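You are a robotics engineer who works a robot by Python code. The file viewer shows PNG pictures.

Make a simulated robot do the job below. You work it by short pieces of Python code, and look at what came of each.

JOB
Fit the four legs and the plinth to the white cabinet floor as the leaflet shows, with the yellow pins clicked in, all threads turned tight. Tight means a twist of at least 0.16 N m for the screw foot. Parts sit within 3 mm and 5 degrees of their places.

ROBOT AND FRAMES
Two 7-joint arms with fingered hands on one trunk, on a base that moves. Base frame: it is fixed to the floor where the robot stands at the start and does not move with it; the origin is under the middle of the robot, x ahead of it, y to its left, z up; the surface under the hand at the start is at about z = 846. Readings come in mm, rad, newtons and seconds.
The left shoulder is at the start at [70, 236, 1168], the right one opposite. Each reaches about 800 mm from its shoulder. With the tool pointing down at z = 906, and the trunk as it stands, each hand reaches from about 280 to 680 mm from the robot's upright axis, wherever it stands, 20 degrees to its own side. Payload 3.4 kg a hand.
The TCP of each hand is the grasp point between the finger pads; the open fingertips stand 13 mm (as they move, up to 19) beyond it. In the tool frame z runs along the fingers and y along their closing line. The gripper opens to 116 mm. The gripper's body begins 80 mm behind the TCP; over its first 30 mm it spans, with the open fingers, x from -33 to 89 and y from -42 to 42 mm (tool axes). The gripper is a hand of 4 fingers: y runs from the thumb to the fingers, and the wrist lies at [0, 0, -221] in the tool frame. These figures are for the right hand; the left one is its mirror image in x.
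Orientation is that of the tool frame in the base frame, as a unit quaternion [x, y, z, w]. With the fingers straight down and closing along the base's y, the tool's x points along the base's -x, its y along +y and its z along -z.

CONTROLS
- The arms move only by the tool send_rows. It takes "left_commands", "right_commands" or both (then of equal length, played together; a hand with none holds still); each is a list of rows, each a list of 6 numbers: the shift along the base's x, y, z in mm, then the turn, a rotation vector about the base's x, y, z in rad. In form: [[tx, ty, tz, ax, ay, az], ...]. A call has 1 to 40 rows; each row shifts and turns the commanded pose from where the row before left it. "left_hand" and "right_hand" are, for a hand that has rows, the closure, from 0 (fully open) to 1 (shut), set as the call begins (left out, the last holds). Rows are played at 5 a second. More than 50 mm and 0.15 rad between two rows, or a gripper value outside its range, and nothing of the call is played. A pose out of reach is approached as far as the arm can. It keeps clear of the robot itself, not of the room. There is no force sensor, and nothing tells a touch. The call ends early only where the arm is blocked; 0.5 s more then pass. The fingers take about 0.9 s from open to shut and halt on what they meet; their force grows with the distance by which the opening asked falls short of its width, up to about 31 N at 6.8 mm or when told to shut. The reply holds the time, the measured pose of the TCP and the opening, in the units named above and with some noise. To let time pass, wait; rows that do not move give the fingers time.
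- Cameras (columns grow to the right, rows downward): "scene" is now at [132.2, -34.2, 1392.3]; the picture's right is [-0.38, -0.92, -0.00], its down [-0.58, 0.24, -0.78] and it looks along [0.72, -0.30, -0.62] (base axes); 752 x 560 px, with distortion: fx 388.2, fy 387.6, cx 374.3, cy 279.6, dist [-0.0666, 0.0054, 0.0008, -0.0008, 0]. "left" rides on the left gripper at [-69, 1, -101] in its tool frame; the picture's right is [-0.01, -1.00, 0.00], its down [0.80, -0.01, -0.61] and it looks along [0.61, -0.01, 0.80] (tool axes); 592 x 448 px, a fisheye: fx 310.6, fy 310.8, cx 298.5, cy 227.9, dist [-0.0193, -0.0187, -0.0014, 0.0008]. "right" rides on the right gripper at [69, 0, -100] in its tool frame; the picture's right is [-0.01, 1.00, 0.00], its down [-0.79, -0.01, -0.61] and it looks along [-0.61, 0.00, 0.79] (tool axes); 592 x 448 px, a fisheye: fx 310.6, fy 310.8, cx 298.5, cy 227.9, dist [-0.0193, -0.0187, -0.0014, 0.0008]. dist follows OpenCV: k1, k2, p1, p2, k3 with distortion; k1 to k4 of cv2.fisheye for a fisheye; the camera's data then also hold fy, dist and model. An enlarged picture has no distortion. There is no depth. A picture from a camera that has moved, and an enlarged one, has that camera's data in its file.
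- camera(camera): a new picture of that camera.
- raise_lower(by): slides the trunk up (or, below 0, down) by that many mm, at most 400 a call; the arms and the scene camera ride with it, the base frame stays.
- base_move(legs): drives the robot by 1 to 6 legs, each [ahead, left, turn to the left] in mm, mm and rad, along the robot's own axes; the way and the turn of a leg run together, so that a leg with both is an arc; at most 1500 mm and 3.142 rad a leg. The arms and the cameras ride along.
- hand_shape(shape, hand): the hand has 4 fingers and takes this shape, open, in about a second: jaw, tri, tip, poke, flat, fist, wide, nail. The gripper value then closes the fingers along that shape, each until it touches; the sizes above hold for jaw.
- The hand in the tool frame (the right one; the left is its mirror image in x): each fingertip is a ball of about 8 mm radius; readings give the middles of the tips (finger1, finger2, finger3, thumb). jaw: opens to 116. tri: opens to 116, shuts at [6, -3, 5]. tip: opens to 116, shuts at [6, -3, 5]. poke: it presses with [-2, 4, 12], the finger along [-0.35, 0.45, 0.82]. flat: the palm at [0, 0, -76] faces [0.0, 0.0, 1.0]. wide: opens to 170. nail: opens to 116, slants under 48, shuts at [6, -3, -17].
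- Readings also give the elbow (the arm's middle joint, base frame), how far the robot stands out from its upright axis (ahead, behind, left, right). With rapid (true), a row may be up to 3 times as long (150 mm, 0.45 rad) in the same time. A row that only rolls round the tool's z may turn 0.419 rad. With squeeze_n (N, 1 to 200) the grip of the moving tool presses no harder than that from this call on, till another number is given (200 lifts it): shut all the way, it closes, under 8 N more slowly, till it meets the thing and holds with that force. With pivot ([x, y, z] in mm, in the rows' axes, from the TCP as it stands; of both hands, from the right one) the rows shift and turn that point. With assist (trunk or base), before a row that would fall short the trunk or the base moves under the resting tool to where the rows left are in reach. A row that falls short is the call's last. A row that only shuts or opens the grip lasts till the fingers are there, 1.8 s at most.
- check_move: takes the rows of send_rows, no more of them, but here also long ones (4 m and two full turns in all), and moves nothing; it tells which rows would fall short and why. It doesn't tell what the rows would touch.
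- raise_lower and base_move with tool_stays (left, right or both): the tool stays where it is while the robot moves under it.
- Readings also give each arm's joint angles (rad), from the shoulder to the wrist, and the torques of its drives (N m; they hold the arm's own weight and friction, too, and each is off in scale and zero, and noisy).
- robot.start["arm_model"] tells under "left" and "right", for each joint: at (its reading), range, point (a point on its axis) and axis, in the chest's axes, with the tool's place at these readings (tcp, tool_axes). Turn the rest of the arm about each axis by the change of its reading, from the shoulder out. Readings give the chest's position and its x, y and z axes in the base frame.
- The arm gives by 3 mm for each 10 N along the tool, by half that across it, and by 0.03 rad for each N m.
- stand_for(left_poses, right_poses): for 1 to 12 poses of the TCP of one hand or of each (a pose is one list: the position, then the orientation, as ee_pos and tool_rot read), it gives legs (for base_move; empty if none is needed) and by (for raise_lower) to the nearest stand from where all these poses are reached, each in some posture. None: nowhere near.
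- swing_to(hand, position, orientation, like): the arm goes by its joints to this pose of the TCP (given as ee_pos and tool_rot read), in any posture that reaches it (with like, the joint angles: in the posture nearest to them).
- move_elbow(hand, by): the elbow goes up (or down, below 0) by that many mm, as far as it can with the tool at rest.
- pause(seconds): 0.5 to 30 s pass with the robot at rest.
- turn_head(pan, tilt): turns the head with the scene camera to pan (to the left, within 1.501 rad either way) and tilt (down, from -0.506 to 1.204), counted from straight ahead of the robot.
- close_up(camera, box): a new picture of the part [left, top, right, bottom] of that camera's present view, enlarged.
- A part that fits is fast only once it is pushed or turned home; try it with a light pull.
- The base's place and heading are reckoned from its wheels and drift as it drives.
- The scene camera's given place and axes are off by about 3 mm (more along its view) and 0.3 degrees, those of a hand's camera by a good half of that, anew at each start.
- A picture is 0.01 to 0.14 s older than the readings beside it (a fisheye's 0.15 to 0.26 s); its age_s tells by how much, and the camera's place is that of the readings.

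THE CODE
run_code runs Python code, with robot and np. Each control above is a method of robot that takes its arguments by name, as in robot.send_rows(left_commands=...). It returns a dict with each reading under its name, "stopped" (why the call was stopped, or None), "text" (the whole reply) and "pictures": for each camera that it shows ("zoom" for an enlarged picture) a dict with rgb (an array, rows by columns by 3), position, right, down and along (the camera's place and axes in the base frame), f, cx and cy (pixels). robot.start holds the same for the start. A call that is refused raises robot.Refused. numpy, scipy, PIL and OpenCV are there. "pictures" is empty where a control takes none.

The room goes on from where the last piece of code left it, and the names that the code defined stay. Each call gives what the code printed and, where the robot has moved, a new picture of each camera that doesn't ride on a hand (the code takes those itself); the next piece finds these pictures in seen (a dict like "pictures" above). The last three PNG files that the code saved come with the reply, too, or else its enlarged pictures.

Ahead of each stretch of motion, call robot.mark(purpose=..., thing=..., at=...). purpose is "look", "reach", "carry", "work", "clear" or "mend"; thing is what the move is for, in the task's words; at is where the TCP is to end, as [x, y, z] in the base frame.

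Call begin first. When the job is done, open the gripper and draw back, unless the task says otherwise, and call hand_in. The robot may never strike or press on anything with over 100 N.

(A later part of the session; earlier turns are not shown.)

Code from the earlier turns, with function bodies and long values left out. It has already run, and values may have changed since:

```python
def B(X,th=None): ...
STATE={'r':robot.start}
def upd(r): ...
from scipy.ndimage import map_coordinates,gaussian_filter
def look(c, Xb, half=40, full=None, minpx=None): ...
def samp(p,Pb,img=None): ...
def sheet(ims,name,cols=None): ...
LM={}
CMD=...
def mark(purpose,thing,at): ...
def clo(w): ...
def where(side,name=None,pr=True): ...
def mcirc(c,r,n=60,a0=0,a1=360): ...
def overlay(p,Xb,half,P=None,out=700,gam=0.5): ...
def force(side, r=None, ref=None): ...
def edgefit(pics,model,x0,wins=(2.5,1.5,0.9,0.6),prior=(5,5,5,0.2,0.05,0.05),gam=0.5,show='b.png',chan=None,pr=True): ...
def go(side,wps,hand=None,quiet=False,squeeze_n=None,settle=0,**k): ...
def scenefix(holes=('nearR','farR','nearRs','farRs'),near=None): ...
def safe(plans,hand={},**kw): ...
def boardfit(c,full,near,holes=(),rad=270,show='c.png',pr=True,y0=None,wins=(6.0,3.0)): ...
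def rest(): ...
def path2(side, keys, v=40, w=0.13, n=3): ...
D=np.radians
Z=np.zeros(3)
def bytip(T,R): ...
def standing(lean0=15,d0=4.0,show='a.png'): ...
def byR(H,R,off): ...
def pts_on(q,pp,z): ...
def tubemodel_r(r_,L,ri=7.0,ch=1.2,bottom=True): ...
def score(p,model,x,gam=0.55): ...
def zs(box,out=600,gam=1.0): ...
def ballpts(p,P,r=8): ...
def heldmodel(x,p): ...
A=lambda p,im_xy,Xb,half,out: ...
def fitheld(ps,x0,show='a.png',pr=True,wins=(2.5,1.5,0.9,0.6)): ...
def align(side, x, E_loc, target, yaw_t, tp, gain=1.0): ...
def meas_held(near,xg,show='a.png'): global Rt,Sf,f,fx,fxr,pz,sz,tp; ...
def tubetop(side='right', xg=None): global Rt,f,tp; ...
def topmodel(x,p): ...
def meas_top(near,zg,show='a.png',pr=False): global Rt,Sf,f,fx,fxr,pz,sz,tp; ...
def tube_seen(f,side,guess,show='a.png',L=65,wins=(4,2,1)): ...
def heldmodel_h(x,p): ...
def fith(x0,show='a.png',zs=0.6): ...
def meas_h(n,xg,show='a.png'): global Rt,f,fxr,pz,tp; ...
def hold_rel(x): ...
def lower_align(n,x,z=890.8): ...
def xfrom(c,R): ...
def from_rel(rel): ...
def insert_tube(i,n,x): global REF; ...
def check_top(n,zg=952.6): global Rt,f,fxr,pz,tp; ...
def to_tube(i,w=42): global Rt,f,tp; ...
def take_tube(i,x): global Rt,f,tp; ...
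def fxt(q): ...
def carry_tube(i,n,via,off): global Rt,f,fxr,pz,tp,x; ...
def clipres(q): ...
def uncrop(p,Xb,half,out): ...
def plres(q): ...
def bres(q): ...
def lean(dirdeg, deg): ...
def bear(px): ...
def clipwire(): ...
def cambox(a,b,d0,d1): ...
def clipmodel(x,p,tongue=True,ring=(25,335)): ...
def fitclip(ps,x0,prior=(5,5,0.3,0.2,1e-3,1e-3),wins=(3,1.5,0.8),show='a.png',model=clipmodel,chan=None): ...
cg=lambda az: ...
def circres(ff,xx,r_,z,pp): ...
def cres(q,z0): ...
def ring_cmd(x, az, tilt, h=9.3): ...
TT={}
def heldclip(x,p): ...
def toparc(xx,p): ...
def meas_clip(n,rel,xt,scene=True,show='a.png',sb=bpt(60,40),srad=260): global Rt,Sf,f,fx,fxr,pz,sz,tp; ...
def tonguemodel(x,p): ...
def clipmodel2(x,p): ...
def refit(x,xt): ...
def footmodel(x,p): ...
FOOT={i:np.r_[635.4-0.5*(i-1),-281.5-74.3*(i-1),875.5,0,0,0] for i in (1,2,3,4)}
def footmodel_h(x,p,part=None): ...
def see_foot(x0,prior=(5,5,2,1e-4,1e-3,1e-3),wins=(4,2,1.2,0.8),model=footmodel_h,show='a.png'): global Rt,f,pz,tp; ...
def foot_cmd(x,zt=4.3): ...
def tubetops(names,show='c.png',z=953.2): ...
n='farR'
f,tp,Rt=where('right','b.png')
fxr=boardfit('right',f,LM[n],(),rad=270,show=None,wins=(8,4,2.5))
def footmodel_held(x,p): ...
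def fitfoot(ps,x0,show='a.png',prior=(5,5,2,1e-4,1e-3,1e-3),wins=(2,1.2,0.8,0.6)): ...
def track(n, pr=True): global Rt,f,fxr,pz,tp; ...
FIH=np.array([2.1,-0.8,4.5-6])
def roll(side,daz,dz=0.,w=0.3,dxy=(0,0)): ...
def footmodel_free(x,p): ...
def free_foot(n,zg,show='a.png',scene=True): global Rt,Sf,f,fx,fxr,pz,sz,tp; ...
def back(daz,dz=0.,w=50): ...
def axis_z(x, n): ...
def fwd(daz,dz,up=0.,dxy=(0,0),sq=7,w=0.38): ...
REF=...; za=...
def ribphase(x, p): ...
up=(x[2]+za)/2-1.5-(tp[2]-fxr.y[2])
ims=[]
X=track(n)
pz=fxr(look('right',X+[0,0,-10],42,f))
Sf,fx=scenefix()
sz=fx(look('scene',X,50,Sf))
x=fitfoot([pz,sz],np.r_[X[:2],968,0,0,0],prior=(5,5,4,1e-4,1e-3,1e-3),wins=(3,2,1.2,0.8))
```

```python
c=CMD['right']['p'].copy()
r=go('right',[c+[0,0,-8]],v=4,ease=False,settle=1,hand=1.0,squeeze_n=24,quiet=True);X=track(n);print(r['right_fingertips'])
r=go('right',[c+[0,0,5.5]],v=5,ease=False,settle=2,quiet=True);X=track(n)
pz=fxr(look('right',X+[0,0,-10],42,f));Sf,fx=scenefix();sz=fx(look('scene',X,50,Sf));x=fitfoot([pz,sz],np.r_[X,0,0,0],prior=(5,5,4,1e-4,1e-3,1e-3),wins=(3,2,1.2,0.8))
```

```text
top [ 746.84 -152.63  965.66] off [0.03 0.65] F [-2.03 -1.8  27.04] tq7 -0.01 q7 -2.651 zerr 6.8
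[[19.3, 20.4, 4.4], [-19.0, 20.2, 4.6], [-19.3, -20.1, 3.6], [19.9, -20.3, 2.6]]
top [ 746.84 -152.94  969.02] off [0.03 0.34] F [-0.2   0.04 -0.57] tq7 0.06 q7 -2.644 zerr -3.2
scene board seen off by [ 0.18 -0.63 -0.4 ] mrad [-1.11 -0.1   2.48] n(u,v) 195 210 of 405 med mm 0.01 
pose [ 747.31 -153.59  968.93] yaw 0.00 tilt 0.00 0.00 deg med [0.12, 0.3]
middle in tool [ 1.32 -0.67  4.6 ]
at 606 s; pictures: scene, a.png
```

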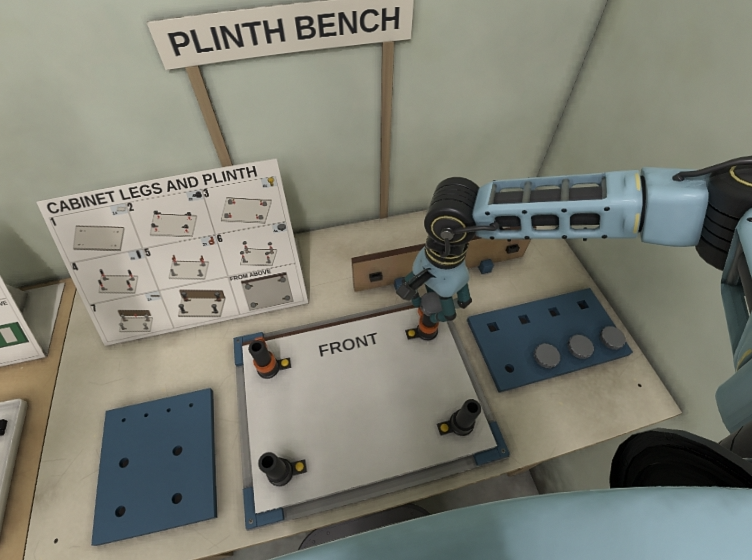

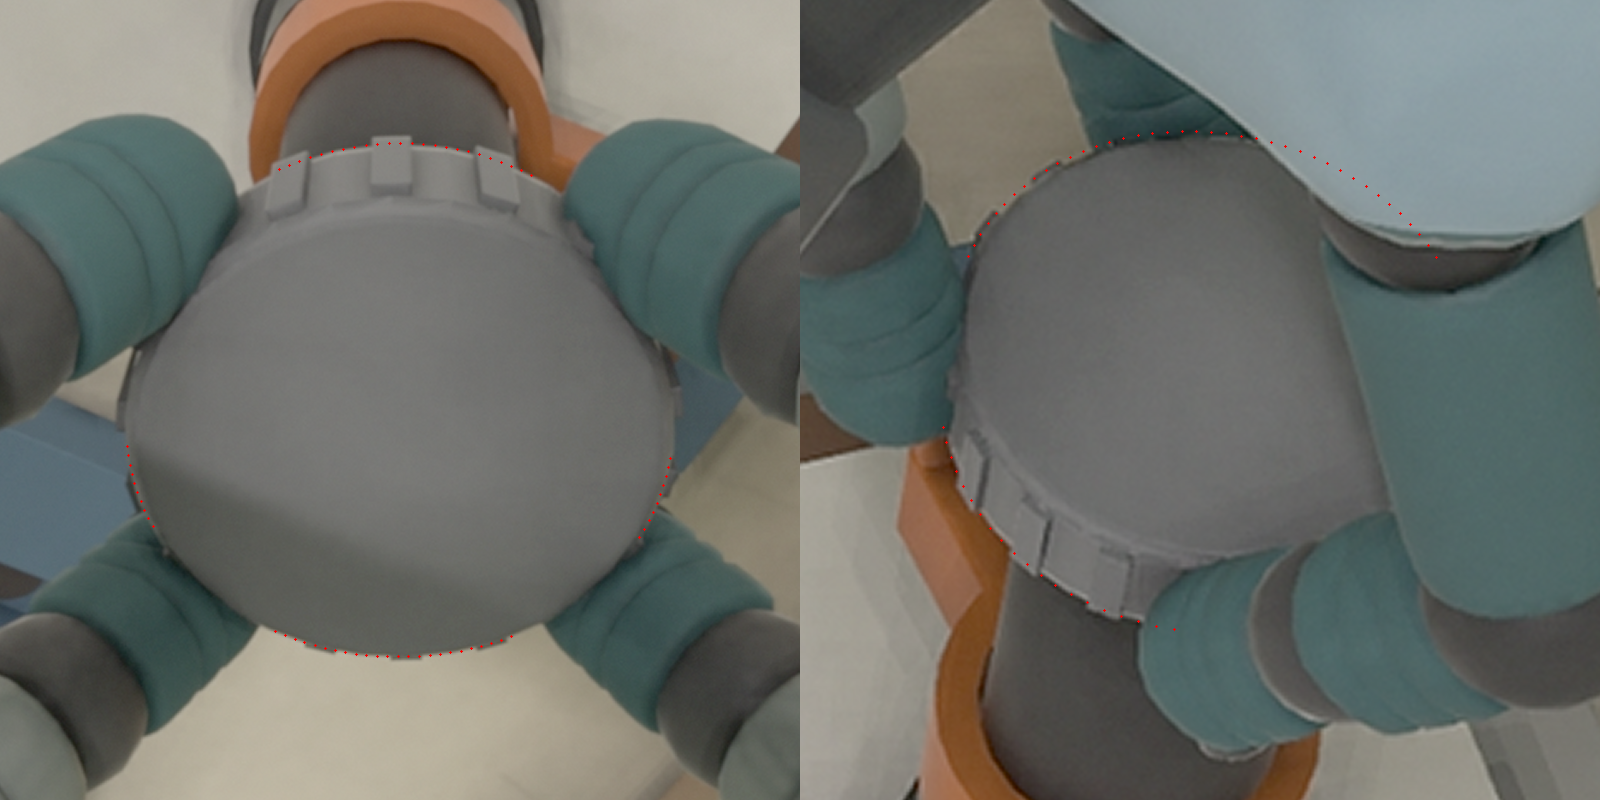

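```python
def to_foot(i,az,tilt=Z,w=50,prev='screw foot'):
    global x
    c=CMD['right']['p'];a0=CMD['right']['az'];F_=FOOT[i][:3]
    mark('clear',prev,c+[0,0,40])
    go('right',[c],hand=clo(w),n=2,ease=False,quiet=True)
    mark('reach','screw foot %d'%i,F_+[0,0,-1]);g=np.r_[F_[:2]+[1.5,-0.5],902]+np.array([tilt[1],-tilt[0],0])*30
    m=(c+g)/2;m[2]=1012;dv=(g-c)[:2];dv/=np.linalg.norm(dv);g1=np.r_[g[:2]-dv*22,975]
    pl=path2('right',[(c+[0,0,30],a0,Z),(np.r_[c[:2]+dv*45,1010],a0+(az-a0)*0.15,Z),(np.r_[g[:2]-dv*70,1005],a0+(az-a0)*0.85,tilt*0.5),(np.r_[g[:2]-dv*5,950],az,tilt),(g,az,tilt)],v=42,w=0.147)
    print(len(pl[0]));safe({'right':pl});rest();x=see_foot(FOOT[i]+[0.5,2,-1,0,0,0],show='c.png')
def take_foot(i):
    global x,REF
    g=foot_cmd(x);REF=STATE['r']
    go('right',[g+(CMD['right']['p']-g)*[0.15,0.15,0.5],g+[0,0,0.7]],v=12,blend=5,quiet=True);rest();x=see_foot(x,show='c.png')
    d=foot_cmd(x)-CMD['right']['p'];print(d)
    if np.abs(d).max()>3: print('NOT CLOSED');return False
    r=go('right',[CMD['right']['p']+d],n=1,ease=False,settle=4,hand=1.0,squeeze_n=8,quiet=True);print(r['right_fingertips'],force('right',None,REF));return True
go('right',[CMD['right']['p']+[0,0,-5]],n=1,ease=False,quiet=True)
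to_foot(2,D(445),prev='screw foot 1')
Sf,fx=scenefix();p=fx(look('scene',np.r_[LM['farR'][:2],930],60,Sf))
xs=edgefit([p],footmodel_free,[*TT['farR'][:2],968,0,0,0],prior=(0.01,3,5,1e-4,1e-3,1e-3),wins=(3,1.5,1.0),show=None)
sheet([overlay(p,np.r_[LM['farR'][:2],930],60,footmodel_free(xs,p)[0]+xs[:3],out=800,gam=0.6)],'a.png')
```

```text
12
right t 611.4 cmd [ 636.4 -356.3  902. ] az445.0 err [-1.97  0.34 -5.2 ] rot(mrad) [-2.5   3.71  4.21] w 50.1 
   q [ 1.23  1.47 -1.96  1.89 -1.88  0.91 -2.52] tq [ 5.05  2.91  4.44  0.42 -0.09 -0.01  0.04] elbow [ 418.35 -451.7  1313.7 ]
right camTCP [ 634.61 -356.1   897.12] err [-1.79  0.2  -4.88] rot [-2.09  4.36  7.3 ]
pose [ 634.72 -354.21  874.85] yaw -0.00 tilt 0.00 0.00 deg med [0.05]
head middle in tool [ 1.97  0.08 28.26]
scene board seen off by [ 0.18 -0.61 -0.45] mrad [-1.13  0.19  2.53] n(u,v) 203 218 of 421 med mm 0.01 
pose [ 746.81 -154.28  967.66] yaw -0.00 tilt 0.00 0.01 deg med [0.21]
at 612 s; pictures: scene, c.png, a.png
```

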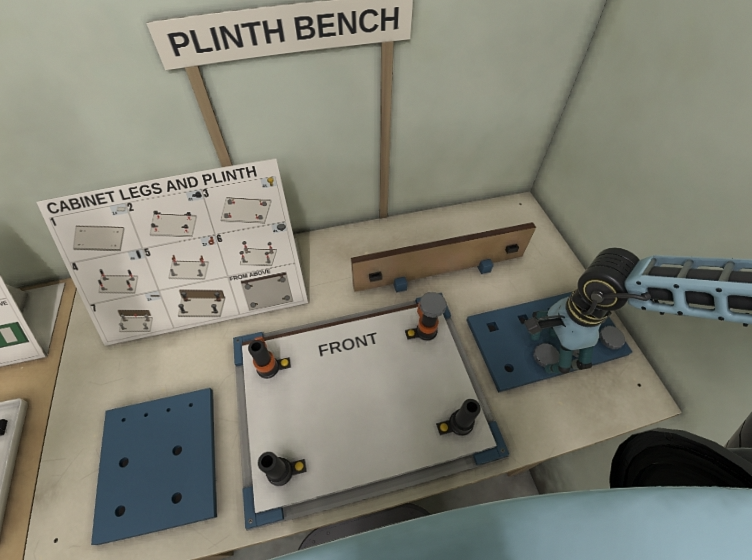

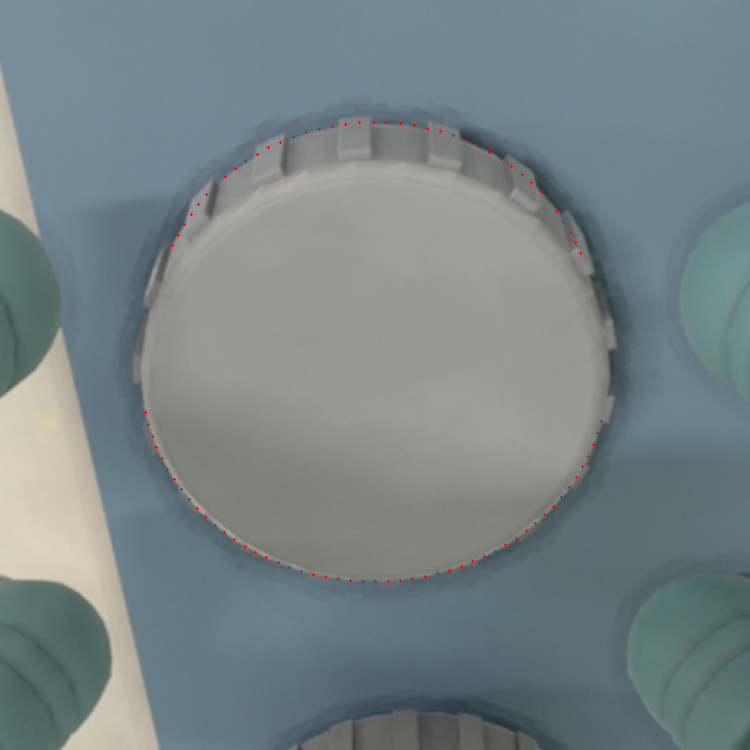

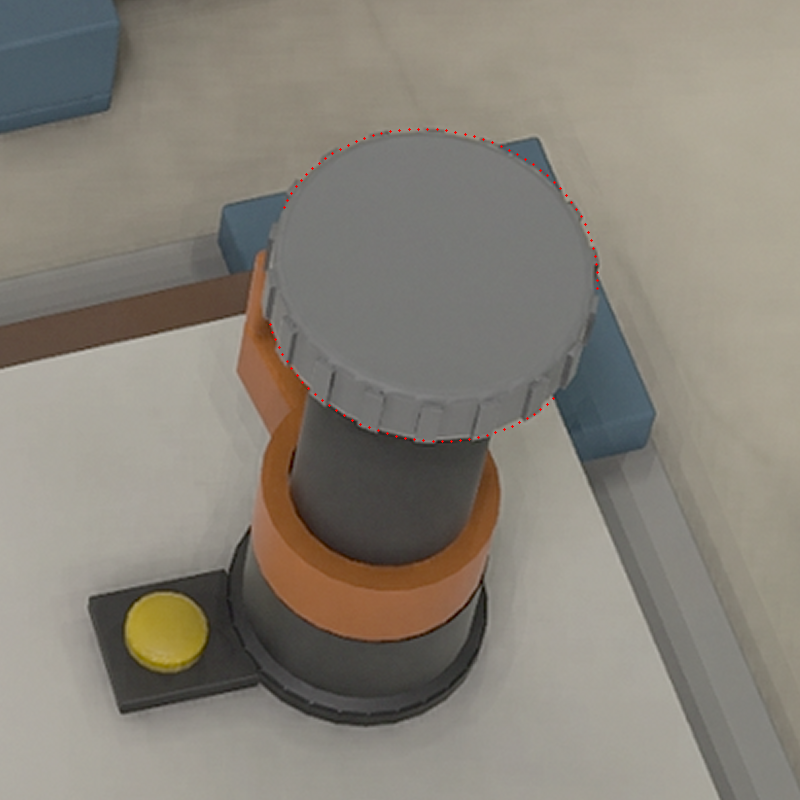

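```python
CMD['right']['p']=CMD['right']['p']+[0,0,-4.5]
def carry_foot(i,n,az,via,off):
    global x,f,tp,Rt,fxr,pz,Sf,fx,sz,FIH
    c=CMD['right']['p'];a0=CMD['right']['az'];t0=CMD['right']['tilt'];tg=np.r_[TT[n][:2]+off,989];mark('carry','screw foot %d'%i,[*tg[:2],978])
    dv=(tg-c)[:2];dv/=np.linalg.norm(dv);v_=[(np.array(q,float),a0+(az-a0)*k,Z) for q,k in via]
    pl=path2('right',[(c+[0,0,12],a0,t0),(c+[0,0,40],a0,t0)]+v_+[(tg+np.r_[-dv*14,15],az-D(2),Z),(tg,az,Z)],v=40,w=0.147)
    safe({'right':pl});rest();f,tp,Rt=where('right');print(STATE['r']['right_fingertips'])
    fxr=boardfit('right',f,LM[n],(),rad=270,show=None,wins=(8,4,2.5));x0=np.r_[tp+Rt@[2.1,-0.8,-1.5]-fxr.y[:3],0,0,0]
    pz=fxr(look('right',x0[:3]+[0,0,-15],48,f));Sf,fx=scenefix();sz=fx(look('scene',x0[:3],50,Sf))
    x=fitfoot([pz],x0,None,prior=(5,5,0.4,1e-4,1e-3,1e-3));FIH=Rt.T@(x[:3]+fxr.y[:3]-tp);print('off',x[:2]-TT[n][:2])
    sheet([overlay(p,x[:3]+[0,0,-18],42,np.r_[footmodel(x,p)[0]+x[:3],mcirc(TT[n][:3],8.3,30)[0]],out=800,gam=0.6) for p in (pz,sz)],'a.png')
if take_foot(2): carry_foot(2,'farL',D(500),[((645,-300,1005),0.1),((690,0,1020),0.7)],[1.5,-1.0])
```

```text
right camTCP [ 636.46 -354.83  874.46] err [-0.98  2.04  0.22] rot [-1.29  5.14  6.64]
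pose [ 634.73 -353.6   874.34] yaw -0.00 tilt 0.01 0.00 deg med [0.07]
head middle in tool [ 1.1  -1.79  6.13]
[-0.8  -1.24 -1.83]
[[19.4, 23.6, 3.9], [-19.0, 21.9, 4.2], [-18.8, -22.6, 4.8], [19.2, -22.1, 4.4]] [-0.32  0.15  2.25]
right t 620.2 cmd [748.8  156.34 989.  ] az500.0 err [0.61 0.48 2.  ] rot(mrad) [-3.86  4.13 -1.25] w 29.8 
   q [ 1.4  -0.13 -1.77  1.12 -1.65  1.34 -2.73] tq [12.66 -0.4   5.24  0.01 -0.01  0.   -0.02] elbow [ 633.85 -117.68 1286.2 ]
right camTCP [750.05 158.4  990.5 ] err [1.24 2.07 1.5 ] rot [-2.98  1.52  0.39]
[[19.0, 22.1, 3.5], [-18.8, 21.0, 4.4], [-18.8, -21.3, 3.9], [19.4, -21.8, 4.5]]
right board seen off by [0.67 1.75 0.05] mrad [-2.    0.01 -0.  ] n(u,v) 3 56 of 59 med mm 0.01 WEAK
scene board seen off by [ 0.19 -0.66 -0.44] mrad [-1.31 -0.02  2.34] n(u,v) 209 219 of 428 med mm 0.01 
pose [747.89 157.21 991.91] yaw 0.00 tilt 0.00 0.00 deg med [0.15]
middle in tool [ 1.5  -0.52  4.54]
off [ 0.58 -0.12]
at 621 s; pictures: scene, c.png, a.png
```

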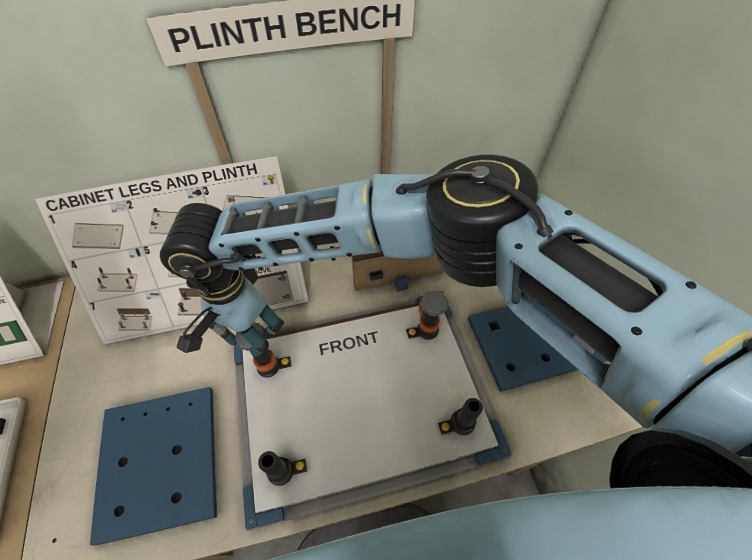

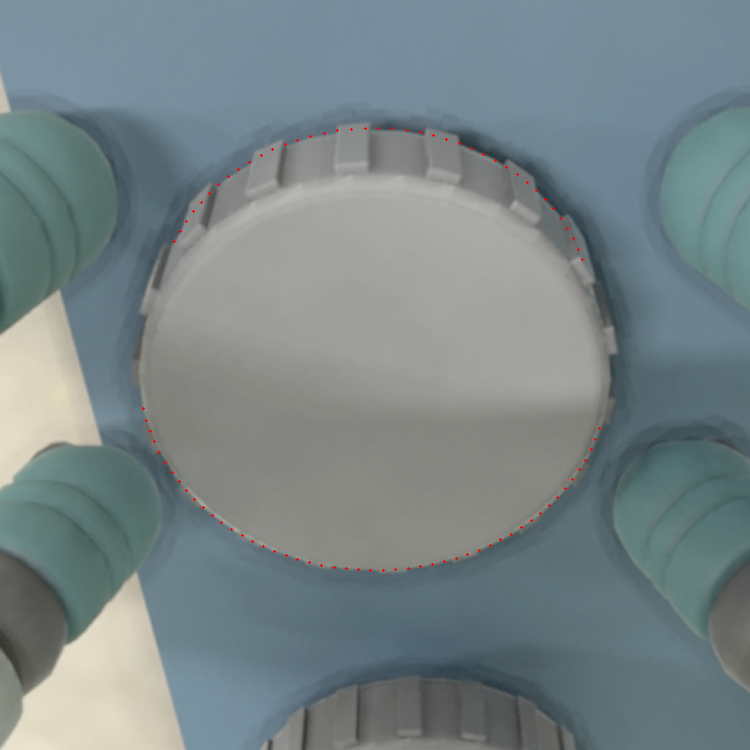

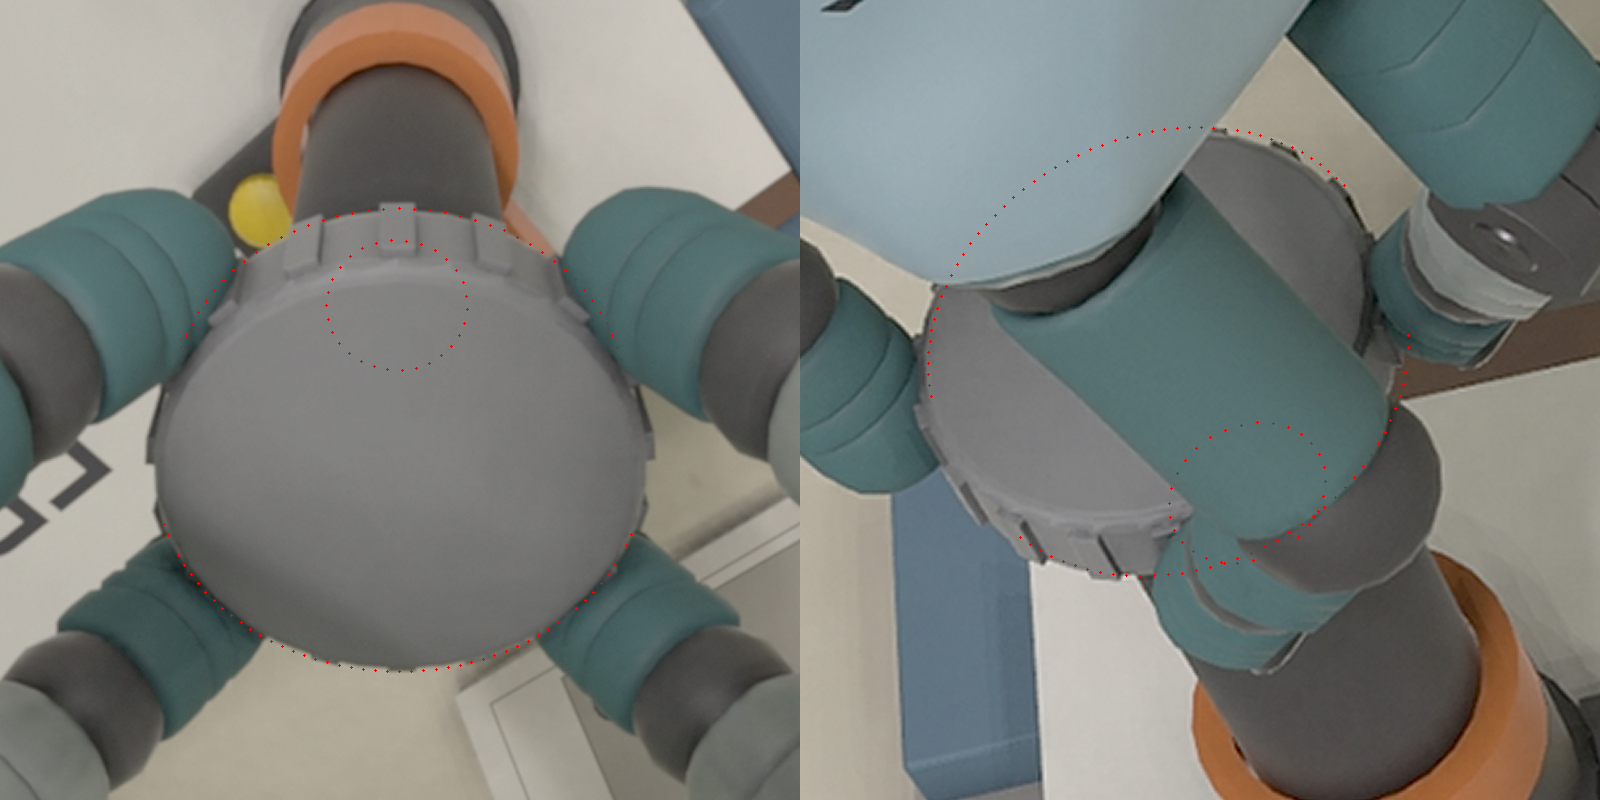

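```python
n='farL'
def seat_foot(i,n,d,top_now):
    global REF
    REF=STATE['r'];mark('work','screw foot %d'%i,[*TT[n][:2],967]);c=CMD['right']['p']+[d[0],d[1],0];h=top_now-979.5
    go('right',[c+[0,0,-2],c+[0,0,-(h-3.0)]],v=3.2,ease=False,blend=0.5,quiet=True);F=force('right',None,REF);print(F)
    if F[2]>4: X=track(n);print('CAUGHT');return False
    go('right',[c+[0,0,-(h+2)]],v=2.5,ease=False,quiet=True,settle=1);X=track(n);return X[2]<981.3
ok=seat_foot(2,n,(-0.2,-0.5),x[2]);print(ok)
Sf,fx=scenefix();X=track(n);sz=fx(look('scene',X,50,Sf));pz=fxr(look('right',X+[0,0,-15],48,f));x=np.r_[X,0,0,0]
sheet([overlay(p,x[:3]+[0,0,-18],42,np.r_[footmodel(x,p)[0]+x[:3]],out=800,gam=0.6) for p in (pz,sz)],'a.png')
```

```text
[-0.33 -0.25  1.41]
top [747.03 156.5  979.35] off [-0.28 -0.84] F [0.93 0.04 3.8 ] tq7 0.02 q7 -2.74 zerr 3.3
True
scene board seen off by [ 0.14 -0.62 -0.36] mrad [-1.46 -0.86  2.48] n(u,v) 208 218 of 426 med mm 0.01 
top [747.02 156.49 979.35] off [-0.28 -0.85] F [0.93 0.04 3.8 ] tq7 0.02 q7 -2.74 zerr 3.3
at 623 s; pictures: scene, a.png
```

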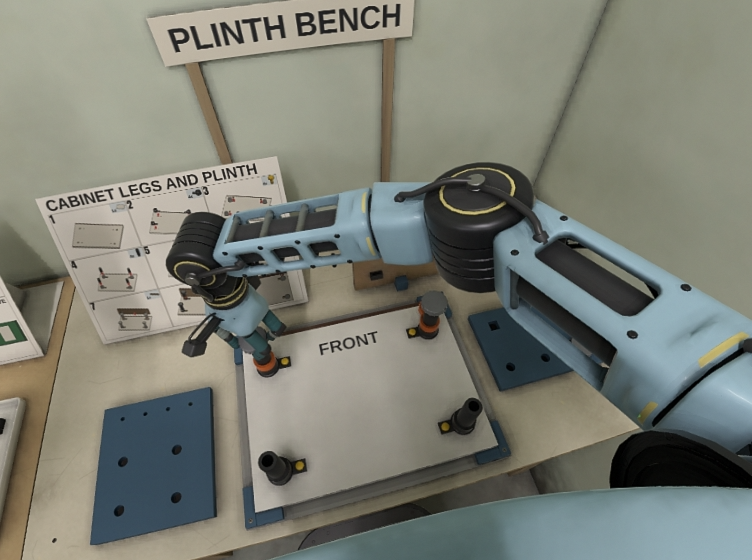

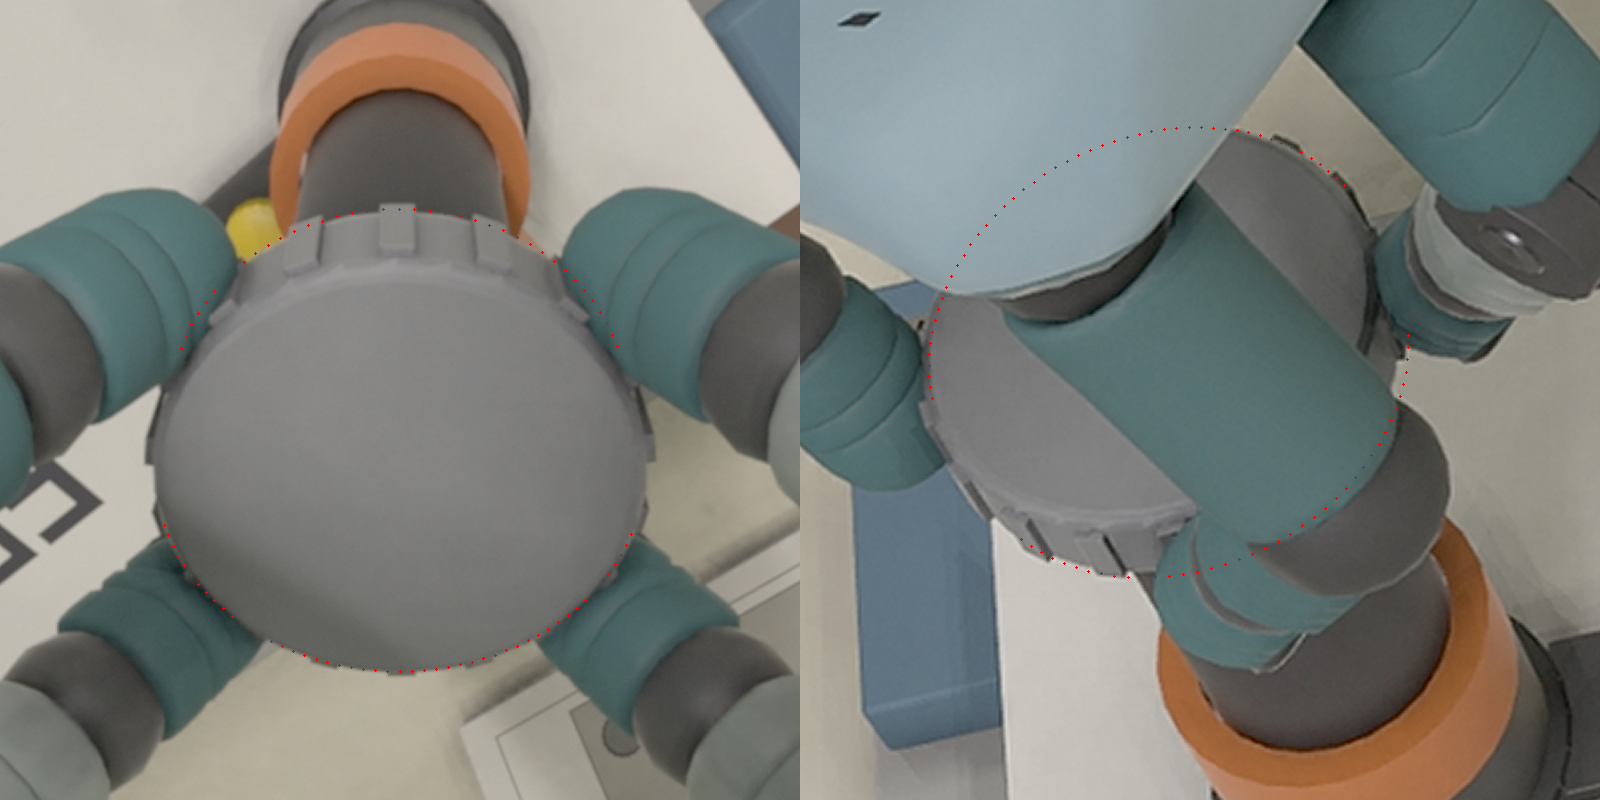

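```python
def q7(): return STATE['r']['right_joint angles'][6]
def strokes(n,k0=1,k1=3):
    global x,za,REF
    for k in range(k0,k1+1):
        a=min(2.93-q7(),D(338))
        if k==1:
            r=safe({'right':roll('right',-a,-a/6.283*3.0,w=0.38)},quiet=True);print('  stroke end tq7',r['right_joint torques'][6],'q7',q7(),'F',force('right',None,REF))
        else:
            d=Rt@(Rt.T@(x[:3]+[0,0,-6]+fxr.y[:3]-tp)-[0.6,-0.8,5.6])
            r=fwd(-a,-a/6.283*3.0-0.4,up=float(np.clip(d[2],-2,2)),dxy=np.clip(d[:2]*0.4,-0.6,0.6),sq=8)
        if r['right_joint torques'][6]>0.22: print('TIGHT?');return
        r=back(min(q7()+2.93,D(338)),1.5 if k==1 else 0.3);REF=STATE['r'];x=free_foot(n,979.5-2.8*k-1.5);za=axis_z(x,n);print(k,'top on axis',za,'q7',q7(),'zerr',tp[2]-CMD['right']['p'][2])
strokes('farL')
```

```text
stroke end tq7 0.07 q7 2.899 F [ 1.96 -0.19  4.39]
pose [744.6  157.3  978.58] yaw -0.00 tilt -0.00 -0.00 deg med [0.38]
middle in tool [10.1  -4.4   2.21]
1 top on axis 974.8162224428481 q7 -2.904 zerr 0.9473966098837536
  stroke end: tq7 0.03 q7 2.899 w 30.4 F [ 1.66 -0.91 -0.84] zerr 1.8 t 635.9
pose [748.85 157.06 974.76] yaw 0.00 tilt 0.00 -0.00 deg med [0.21]
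middle in tool [-1.02  0.33  5.02]
2 top on axis 976.7177085539672 q7 -2.901 zerr 1.2844090954411058
  stroke end: tq7 0.01 q7 2.897 w 30.5 F [ 1.15 -0.84 -1.04] zerr 0.2 t 646.5
pose [749.49 156.82 970.93] yaw -0.00 tilt 0.00 0.00 deg med [0.13]
middle in tool [-0.77  0.67  6.21]
3 top on axis 973.9064096241761 q7 -2.892 zerr 0.8981167718453662
at 652 s; pictures: scene, a.png
```

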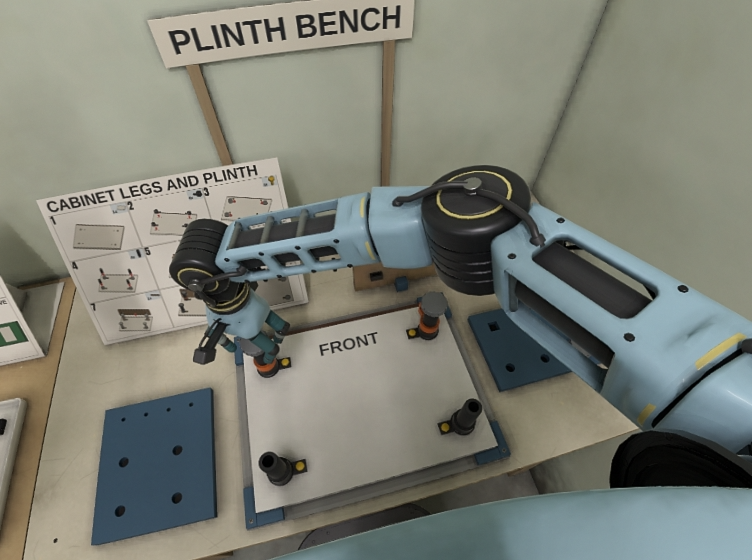

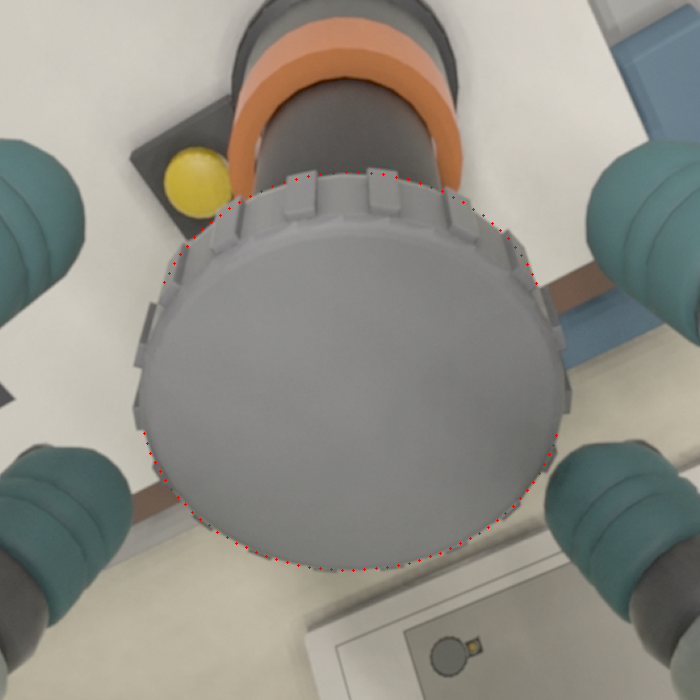

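```python
def tq(): return STATE['r']['right_joint torques'][6]
def finish(n,first=200,seg=35,goal=0.27):
    global REF
    d=Rt@(Rt.T@(x[:3]+[0,0,-6]+fxr.y[:3]-tp)-[0.6,-0.8,5.6]);tot=first
    r=fwd(-D(first),-first/360*3.0-0.4,up=float(np.clip(d[2],-2,2)),dxy=np.clip(d[:2]*0.4,-0.6,0.6),sq=9)
    while tq()<goal:
        a=min(D(seg if tq()<0.14 else 8),2.95-q7())
        if a<D(5): print('range used',tot);return False
        safe({'right':roll('right',-a,-a/6.283*3.0,w=0.25)},quiet=True);tot+=np.degrees(a);print('   ',round(tot),'tq7',tq(),'w',STATE['r']['right_grip_width'])
    rest();print('holds',tq());return True
ok=finish('farL',first=230)
X=track('farL');Sf,fx=scenefix();sz=fx(look('scene',X,50,Sf));pz=fxr(look('right',X+[0,0,-15],48,f));xx=fitfoot([pz,sz],np.r_[X,0,0,0],prior=(5,5,4,1e-4,1e-3,1e-3),wins=(3,2,1.2,0.8))
```

```text
stroke end: tq7 0.03 q7 1.103 w 31.3 F [1.15 0.81 0.63] zerr 0.7 t 656.1
    265 tq7 0.04 w 31.3
    300 tq7 0.02 w 30.8
    335 tq7 0.03 w 30.8
range used 335.0
top [747.61 157.83 968.78] off [0.31 0.49] F [ 1.66 -0.09  0.55] tq7 0.03 q7 2.915 zerr 0.8
scene board seen off by [ 0.15 -0.65 -0.48] mrad [-1.4  -0.2   2.21] n(u,v) 203 200 of 403 med mm 0.01 
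pose [748.12 156.77 969.35] yaw 0.00 tilt -0.00 -0.00 deg med [0.16, 0.24]
middle in tool [ 0.9  -1.52  3.97]
at 660 s; pictures: scene, a.png
```

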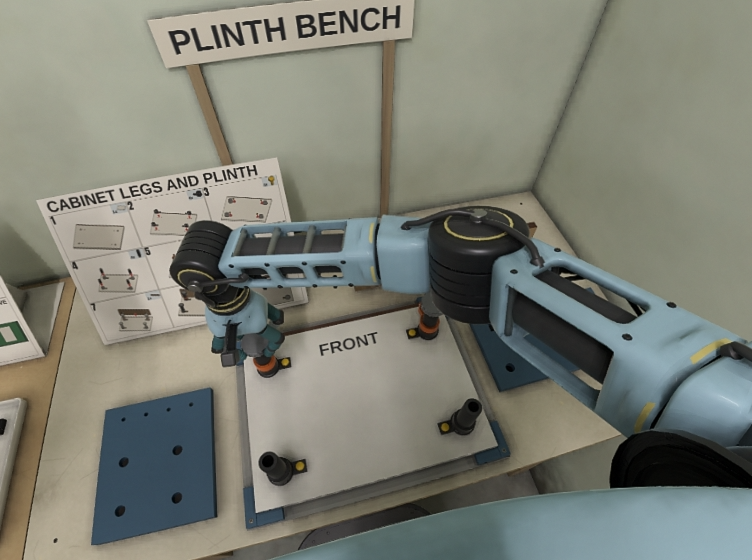

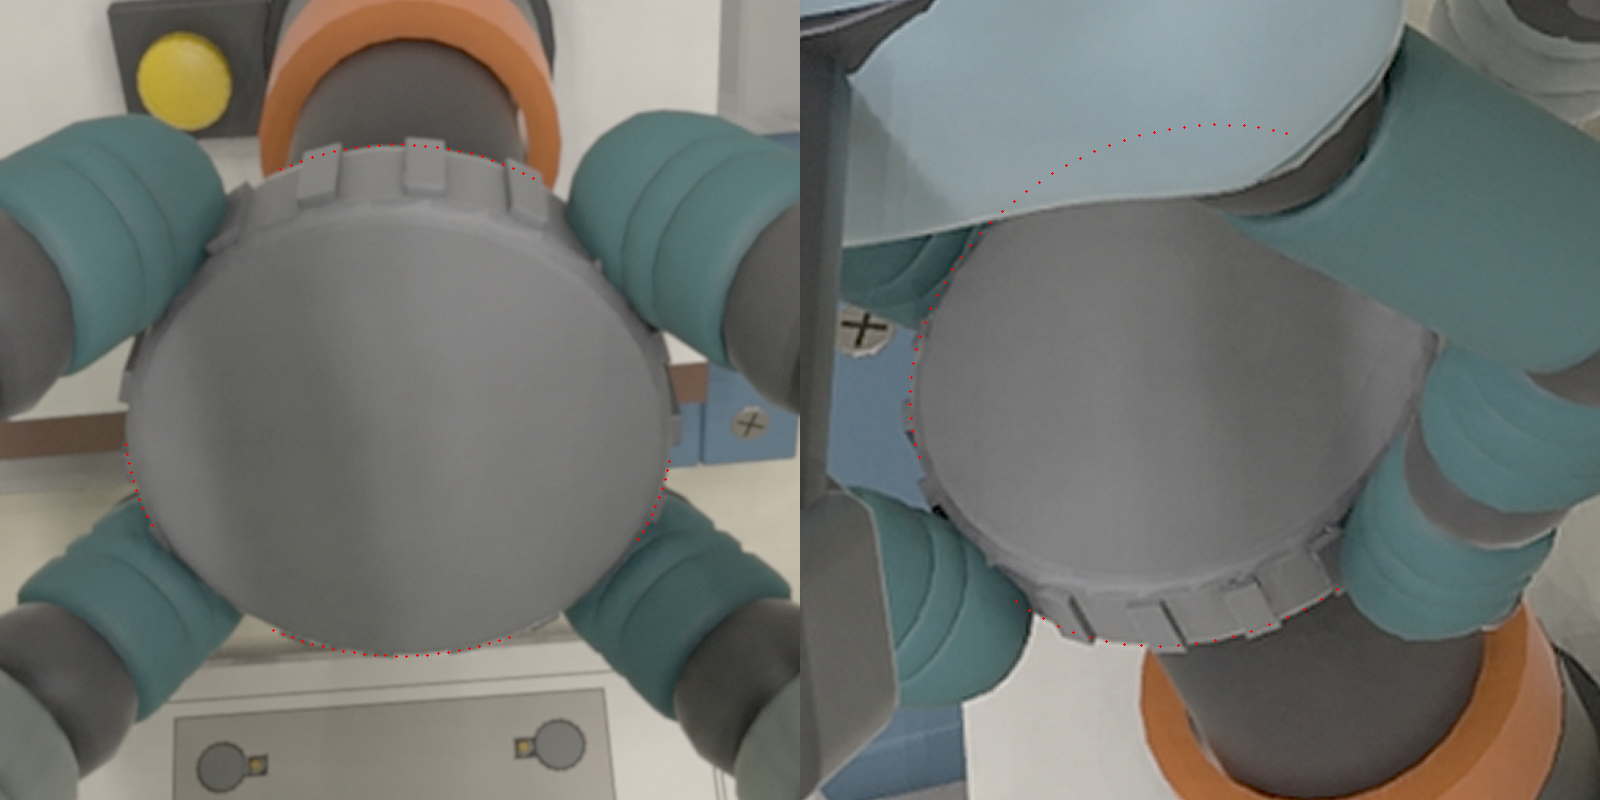

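```python
r=back(D(330),0.3);REF=STATE['r'];x=free_foot('farL',967.5)
ok=finish('farL',first=60,seg=30)
X=track('farL');Sf,fx=scenefix();sz=fx(look('scene',X,50,Sf));pz=fxr(look('right',X+[0,0,-15],48,f));xx=fitfoot([pz,sz],np.r_[X,0,0,0],prior=(5,5,4,1e-4,1e-3,1e-3),wins=(3,2,1.2,0.8))
```

```text
pose [750.14 156.63 967.06] yaw -0.00 tilt 0.00 0.00 deg med [0.14]
middle in tool [-0.61 -0.76  5.18]
  stroke end: tq7 0.06 q7 -1.773 w 30.6 F [ 0.09 -0.39  0.45] zerr 0.7 t 668.0
    90 tq7 0.08 w 30.6
    120 tq7 0.25 w 30.5
    128 tq7 0.27 w 30.5
holds 0.25
top [747.82 157.27 969.5 ] off [ 0.52 -0.06] F [ 0.45 -0.14 -0.09] tq7 0.25 q7 -0.599 zerr 1.4
scene board seen off by [ 0.13 -0.64 -0.45] mrad [-1.43 -0.7   2.91] n(u,v) 203 207 of 410 med mm 0.01 
pose [747.5  157.31 969.39] yaw 0.00 tilt 0.00 -0.01 deg med [0.18, 0.27]
middle in tool [ 1.21 -0.66  4.65]
at 672 s; pictures: scene, a.png
```

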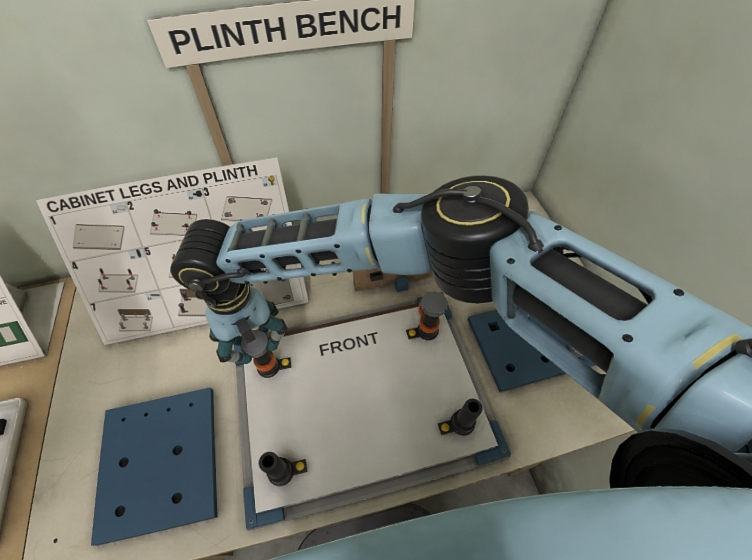

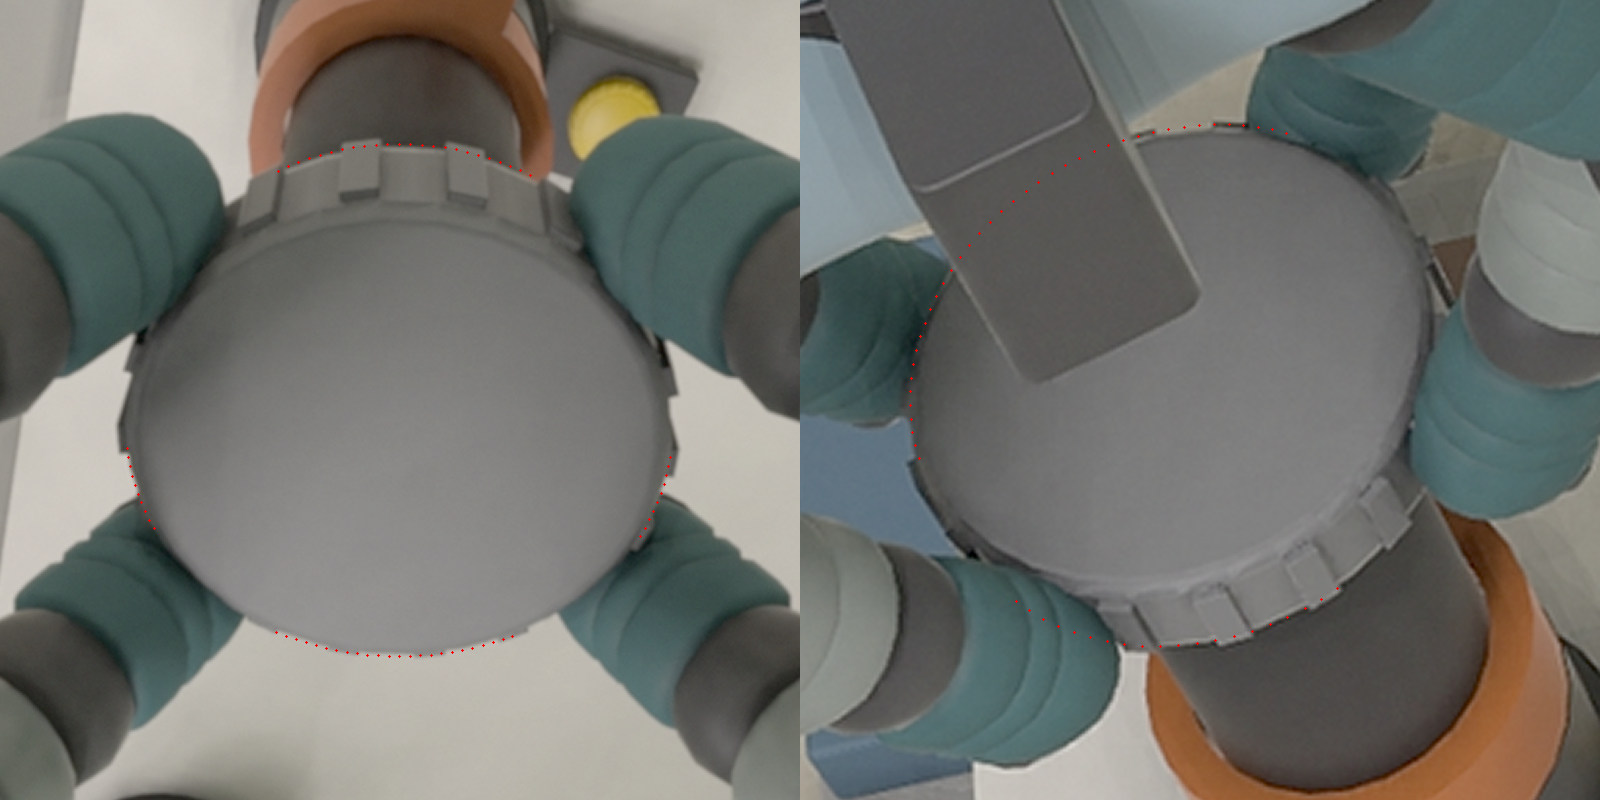

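```python
def tighten(n,goal=0.36,sq=14,step=5,nmax=6):
    ims=[]
    for k in range(nmax):
        safe({'right':roll('right',D(-step),0,w=0.1)},{'right':1.0},squeeze_n=sq,quiet=True)
        X=track(n,pr=False);p=fxr(look('right',X+[0,0,-10],42,f));ims.append(overlay(p,X+[0,0,-15],40,None,out=450,gam=0.6));print(k,'tq7',tq(),'w',STATE['r']['right_grip_width'])
        if tq()>=goal: break
    rest();print('holds',tq());sheet(ims,'a.png')
tighten('farL')
```

```text
0 tq7 0.28 w 30.7
1 tq7 0.28 w 30.7
2 tq7 0.67 w 30.7
holds 0.63
at 675 s; pictures: scene, a.png
```

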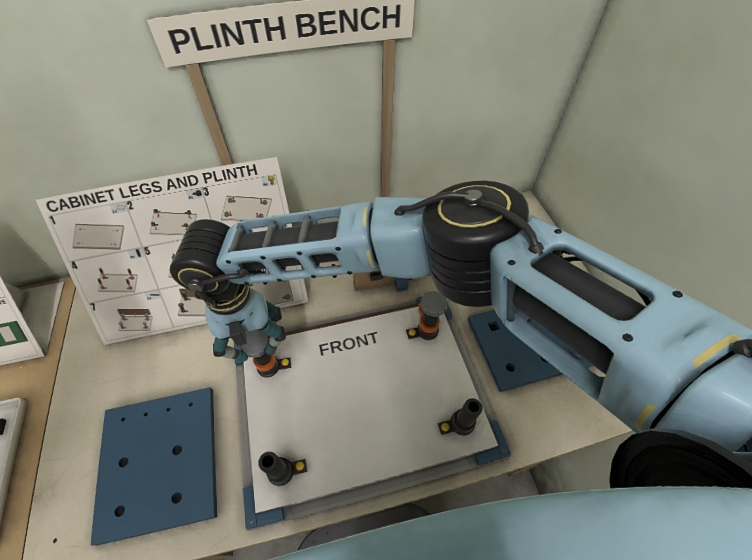

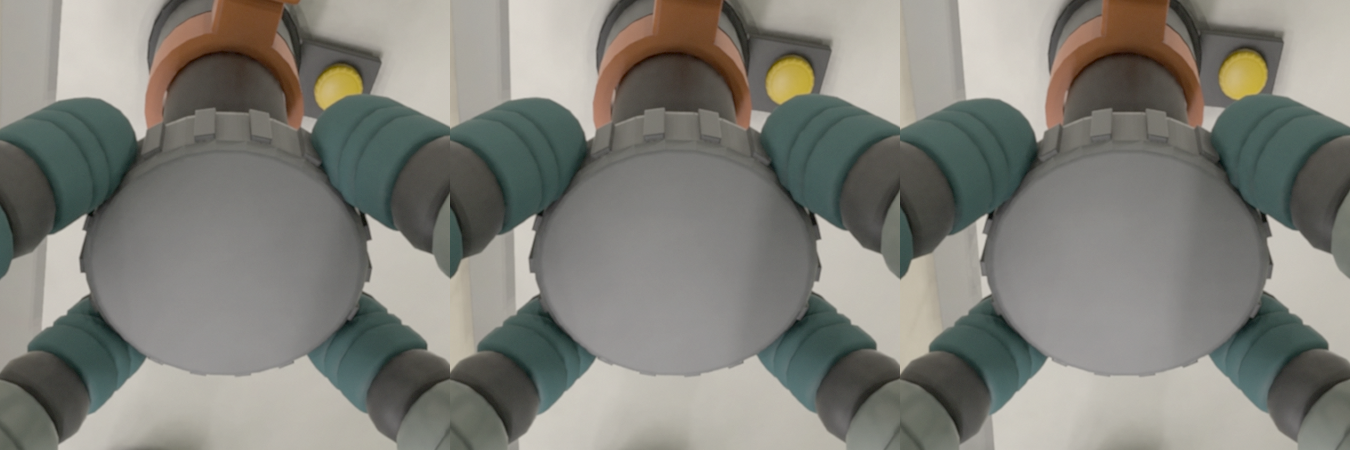

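```python
safe({'right':roll('right',D(4),-1.0,w=0.1)},quiet=True)
to_foot(3,D(432),prev='screw foot 2')
Sf,fx=scenefix();ims=[]
for n in('farL','farR'):
    p=fx(look('scene',np.r_[LM[n][:2],930],60,Sf));xs=edgefit([p],footmodel_free,[*LM[n][:2],969,0,0,0],prior=(0.01,3,5,1e-4,1e-3,1e-3),wins=(3,1.5,1.0),show=None)
    ims.append(overlay(p,np.r_[LM[n][:2],925],60,None,out=700,gam=0.6))
sheet(ims,'a.png')
```

```text
22
right t 683.1 cmd [ 635.9 -430.6  902. ] az432.0 err [0.93 0.43 0.7 ] rot(mrad) [1.17 1.62 3.68] w 50.1 
   q [ 1.26  1.54 -1.96  1.72 -1.7   0.89 -2.6 ] tq [ 4.61  3.01  4.45 -0.24 -0.11 -0.07  0.05] elbow [ 403.89 -456.84 1319.6 ]
right camTCP [ 635.15 -428.68  901.43] err [-0.75  1.92 -0.57] rot [2.61 3.3  5.4 ]
pose [ 633.65 -427.37  874.23] yaw -0.00 tilt 0.00 0.00 deg med [0.04]
head middle in tool [ 0.74 -1.7  33.2 ]
scene board seen off by [ 0.16 -0.66 -0.43] mrad [-1.34 -0.11  2.64] n(u,v) 202 217 of 419 med mm 0.01 
pose [747.34 157.1  970.74] yaw 0.00 tilt -0.00 0.00 deg med [0.28]
pose [ 745.98 -153.7   969.3 ] yaw -0.00 tilt 0.00 0.00 deg med [0.21]
at 684 s; pictures: scene, c.png, a.png
```

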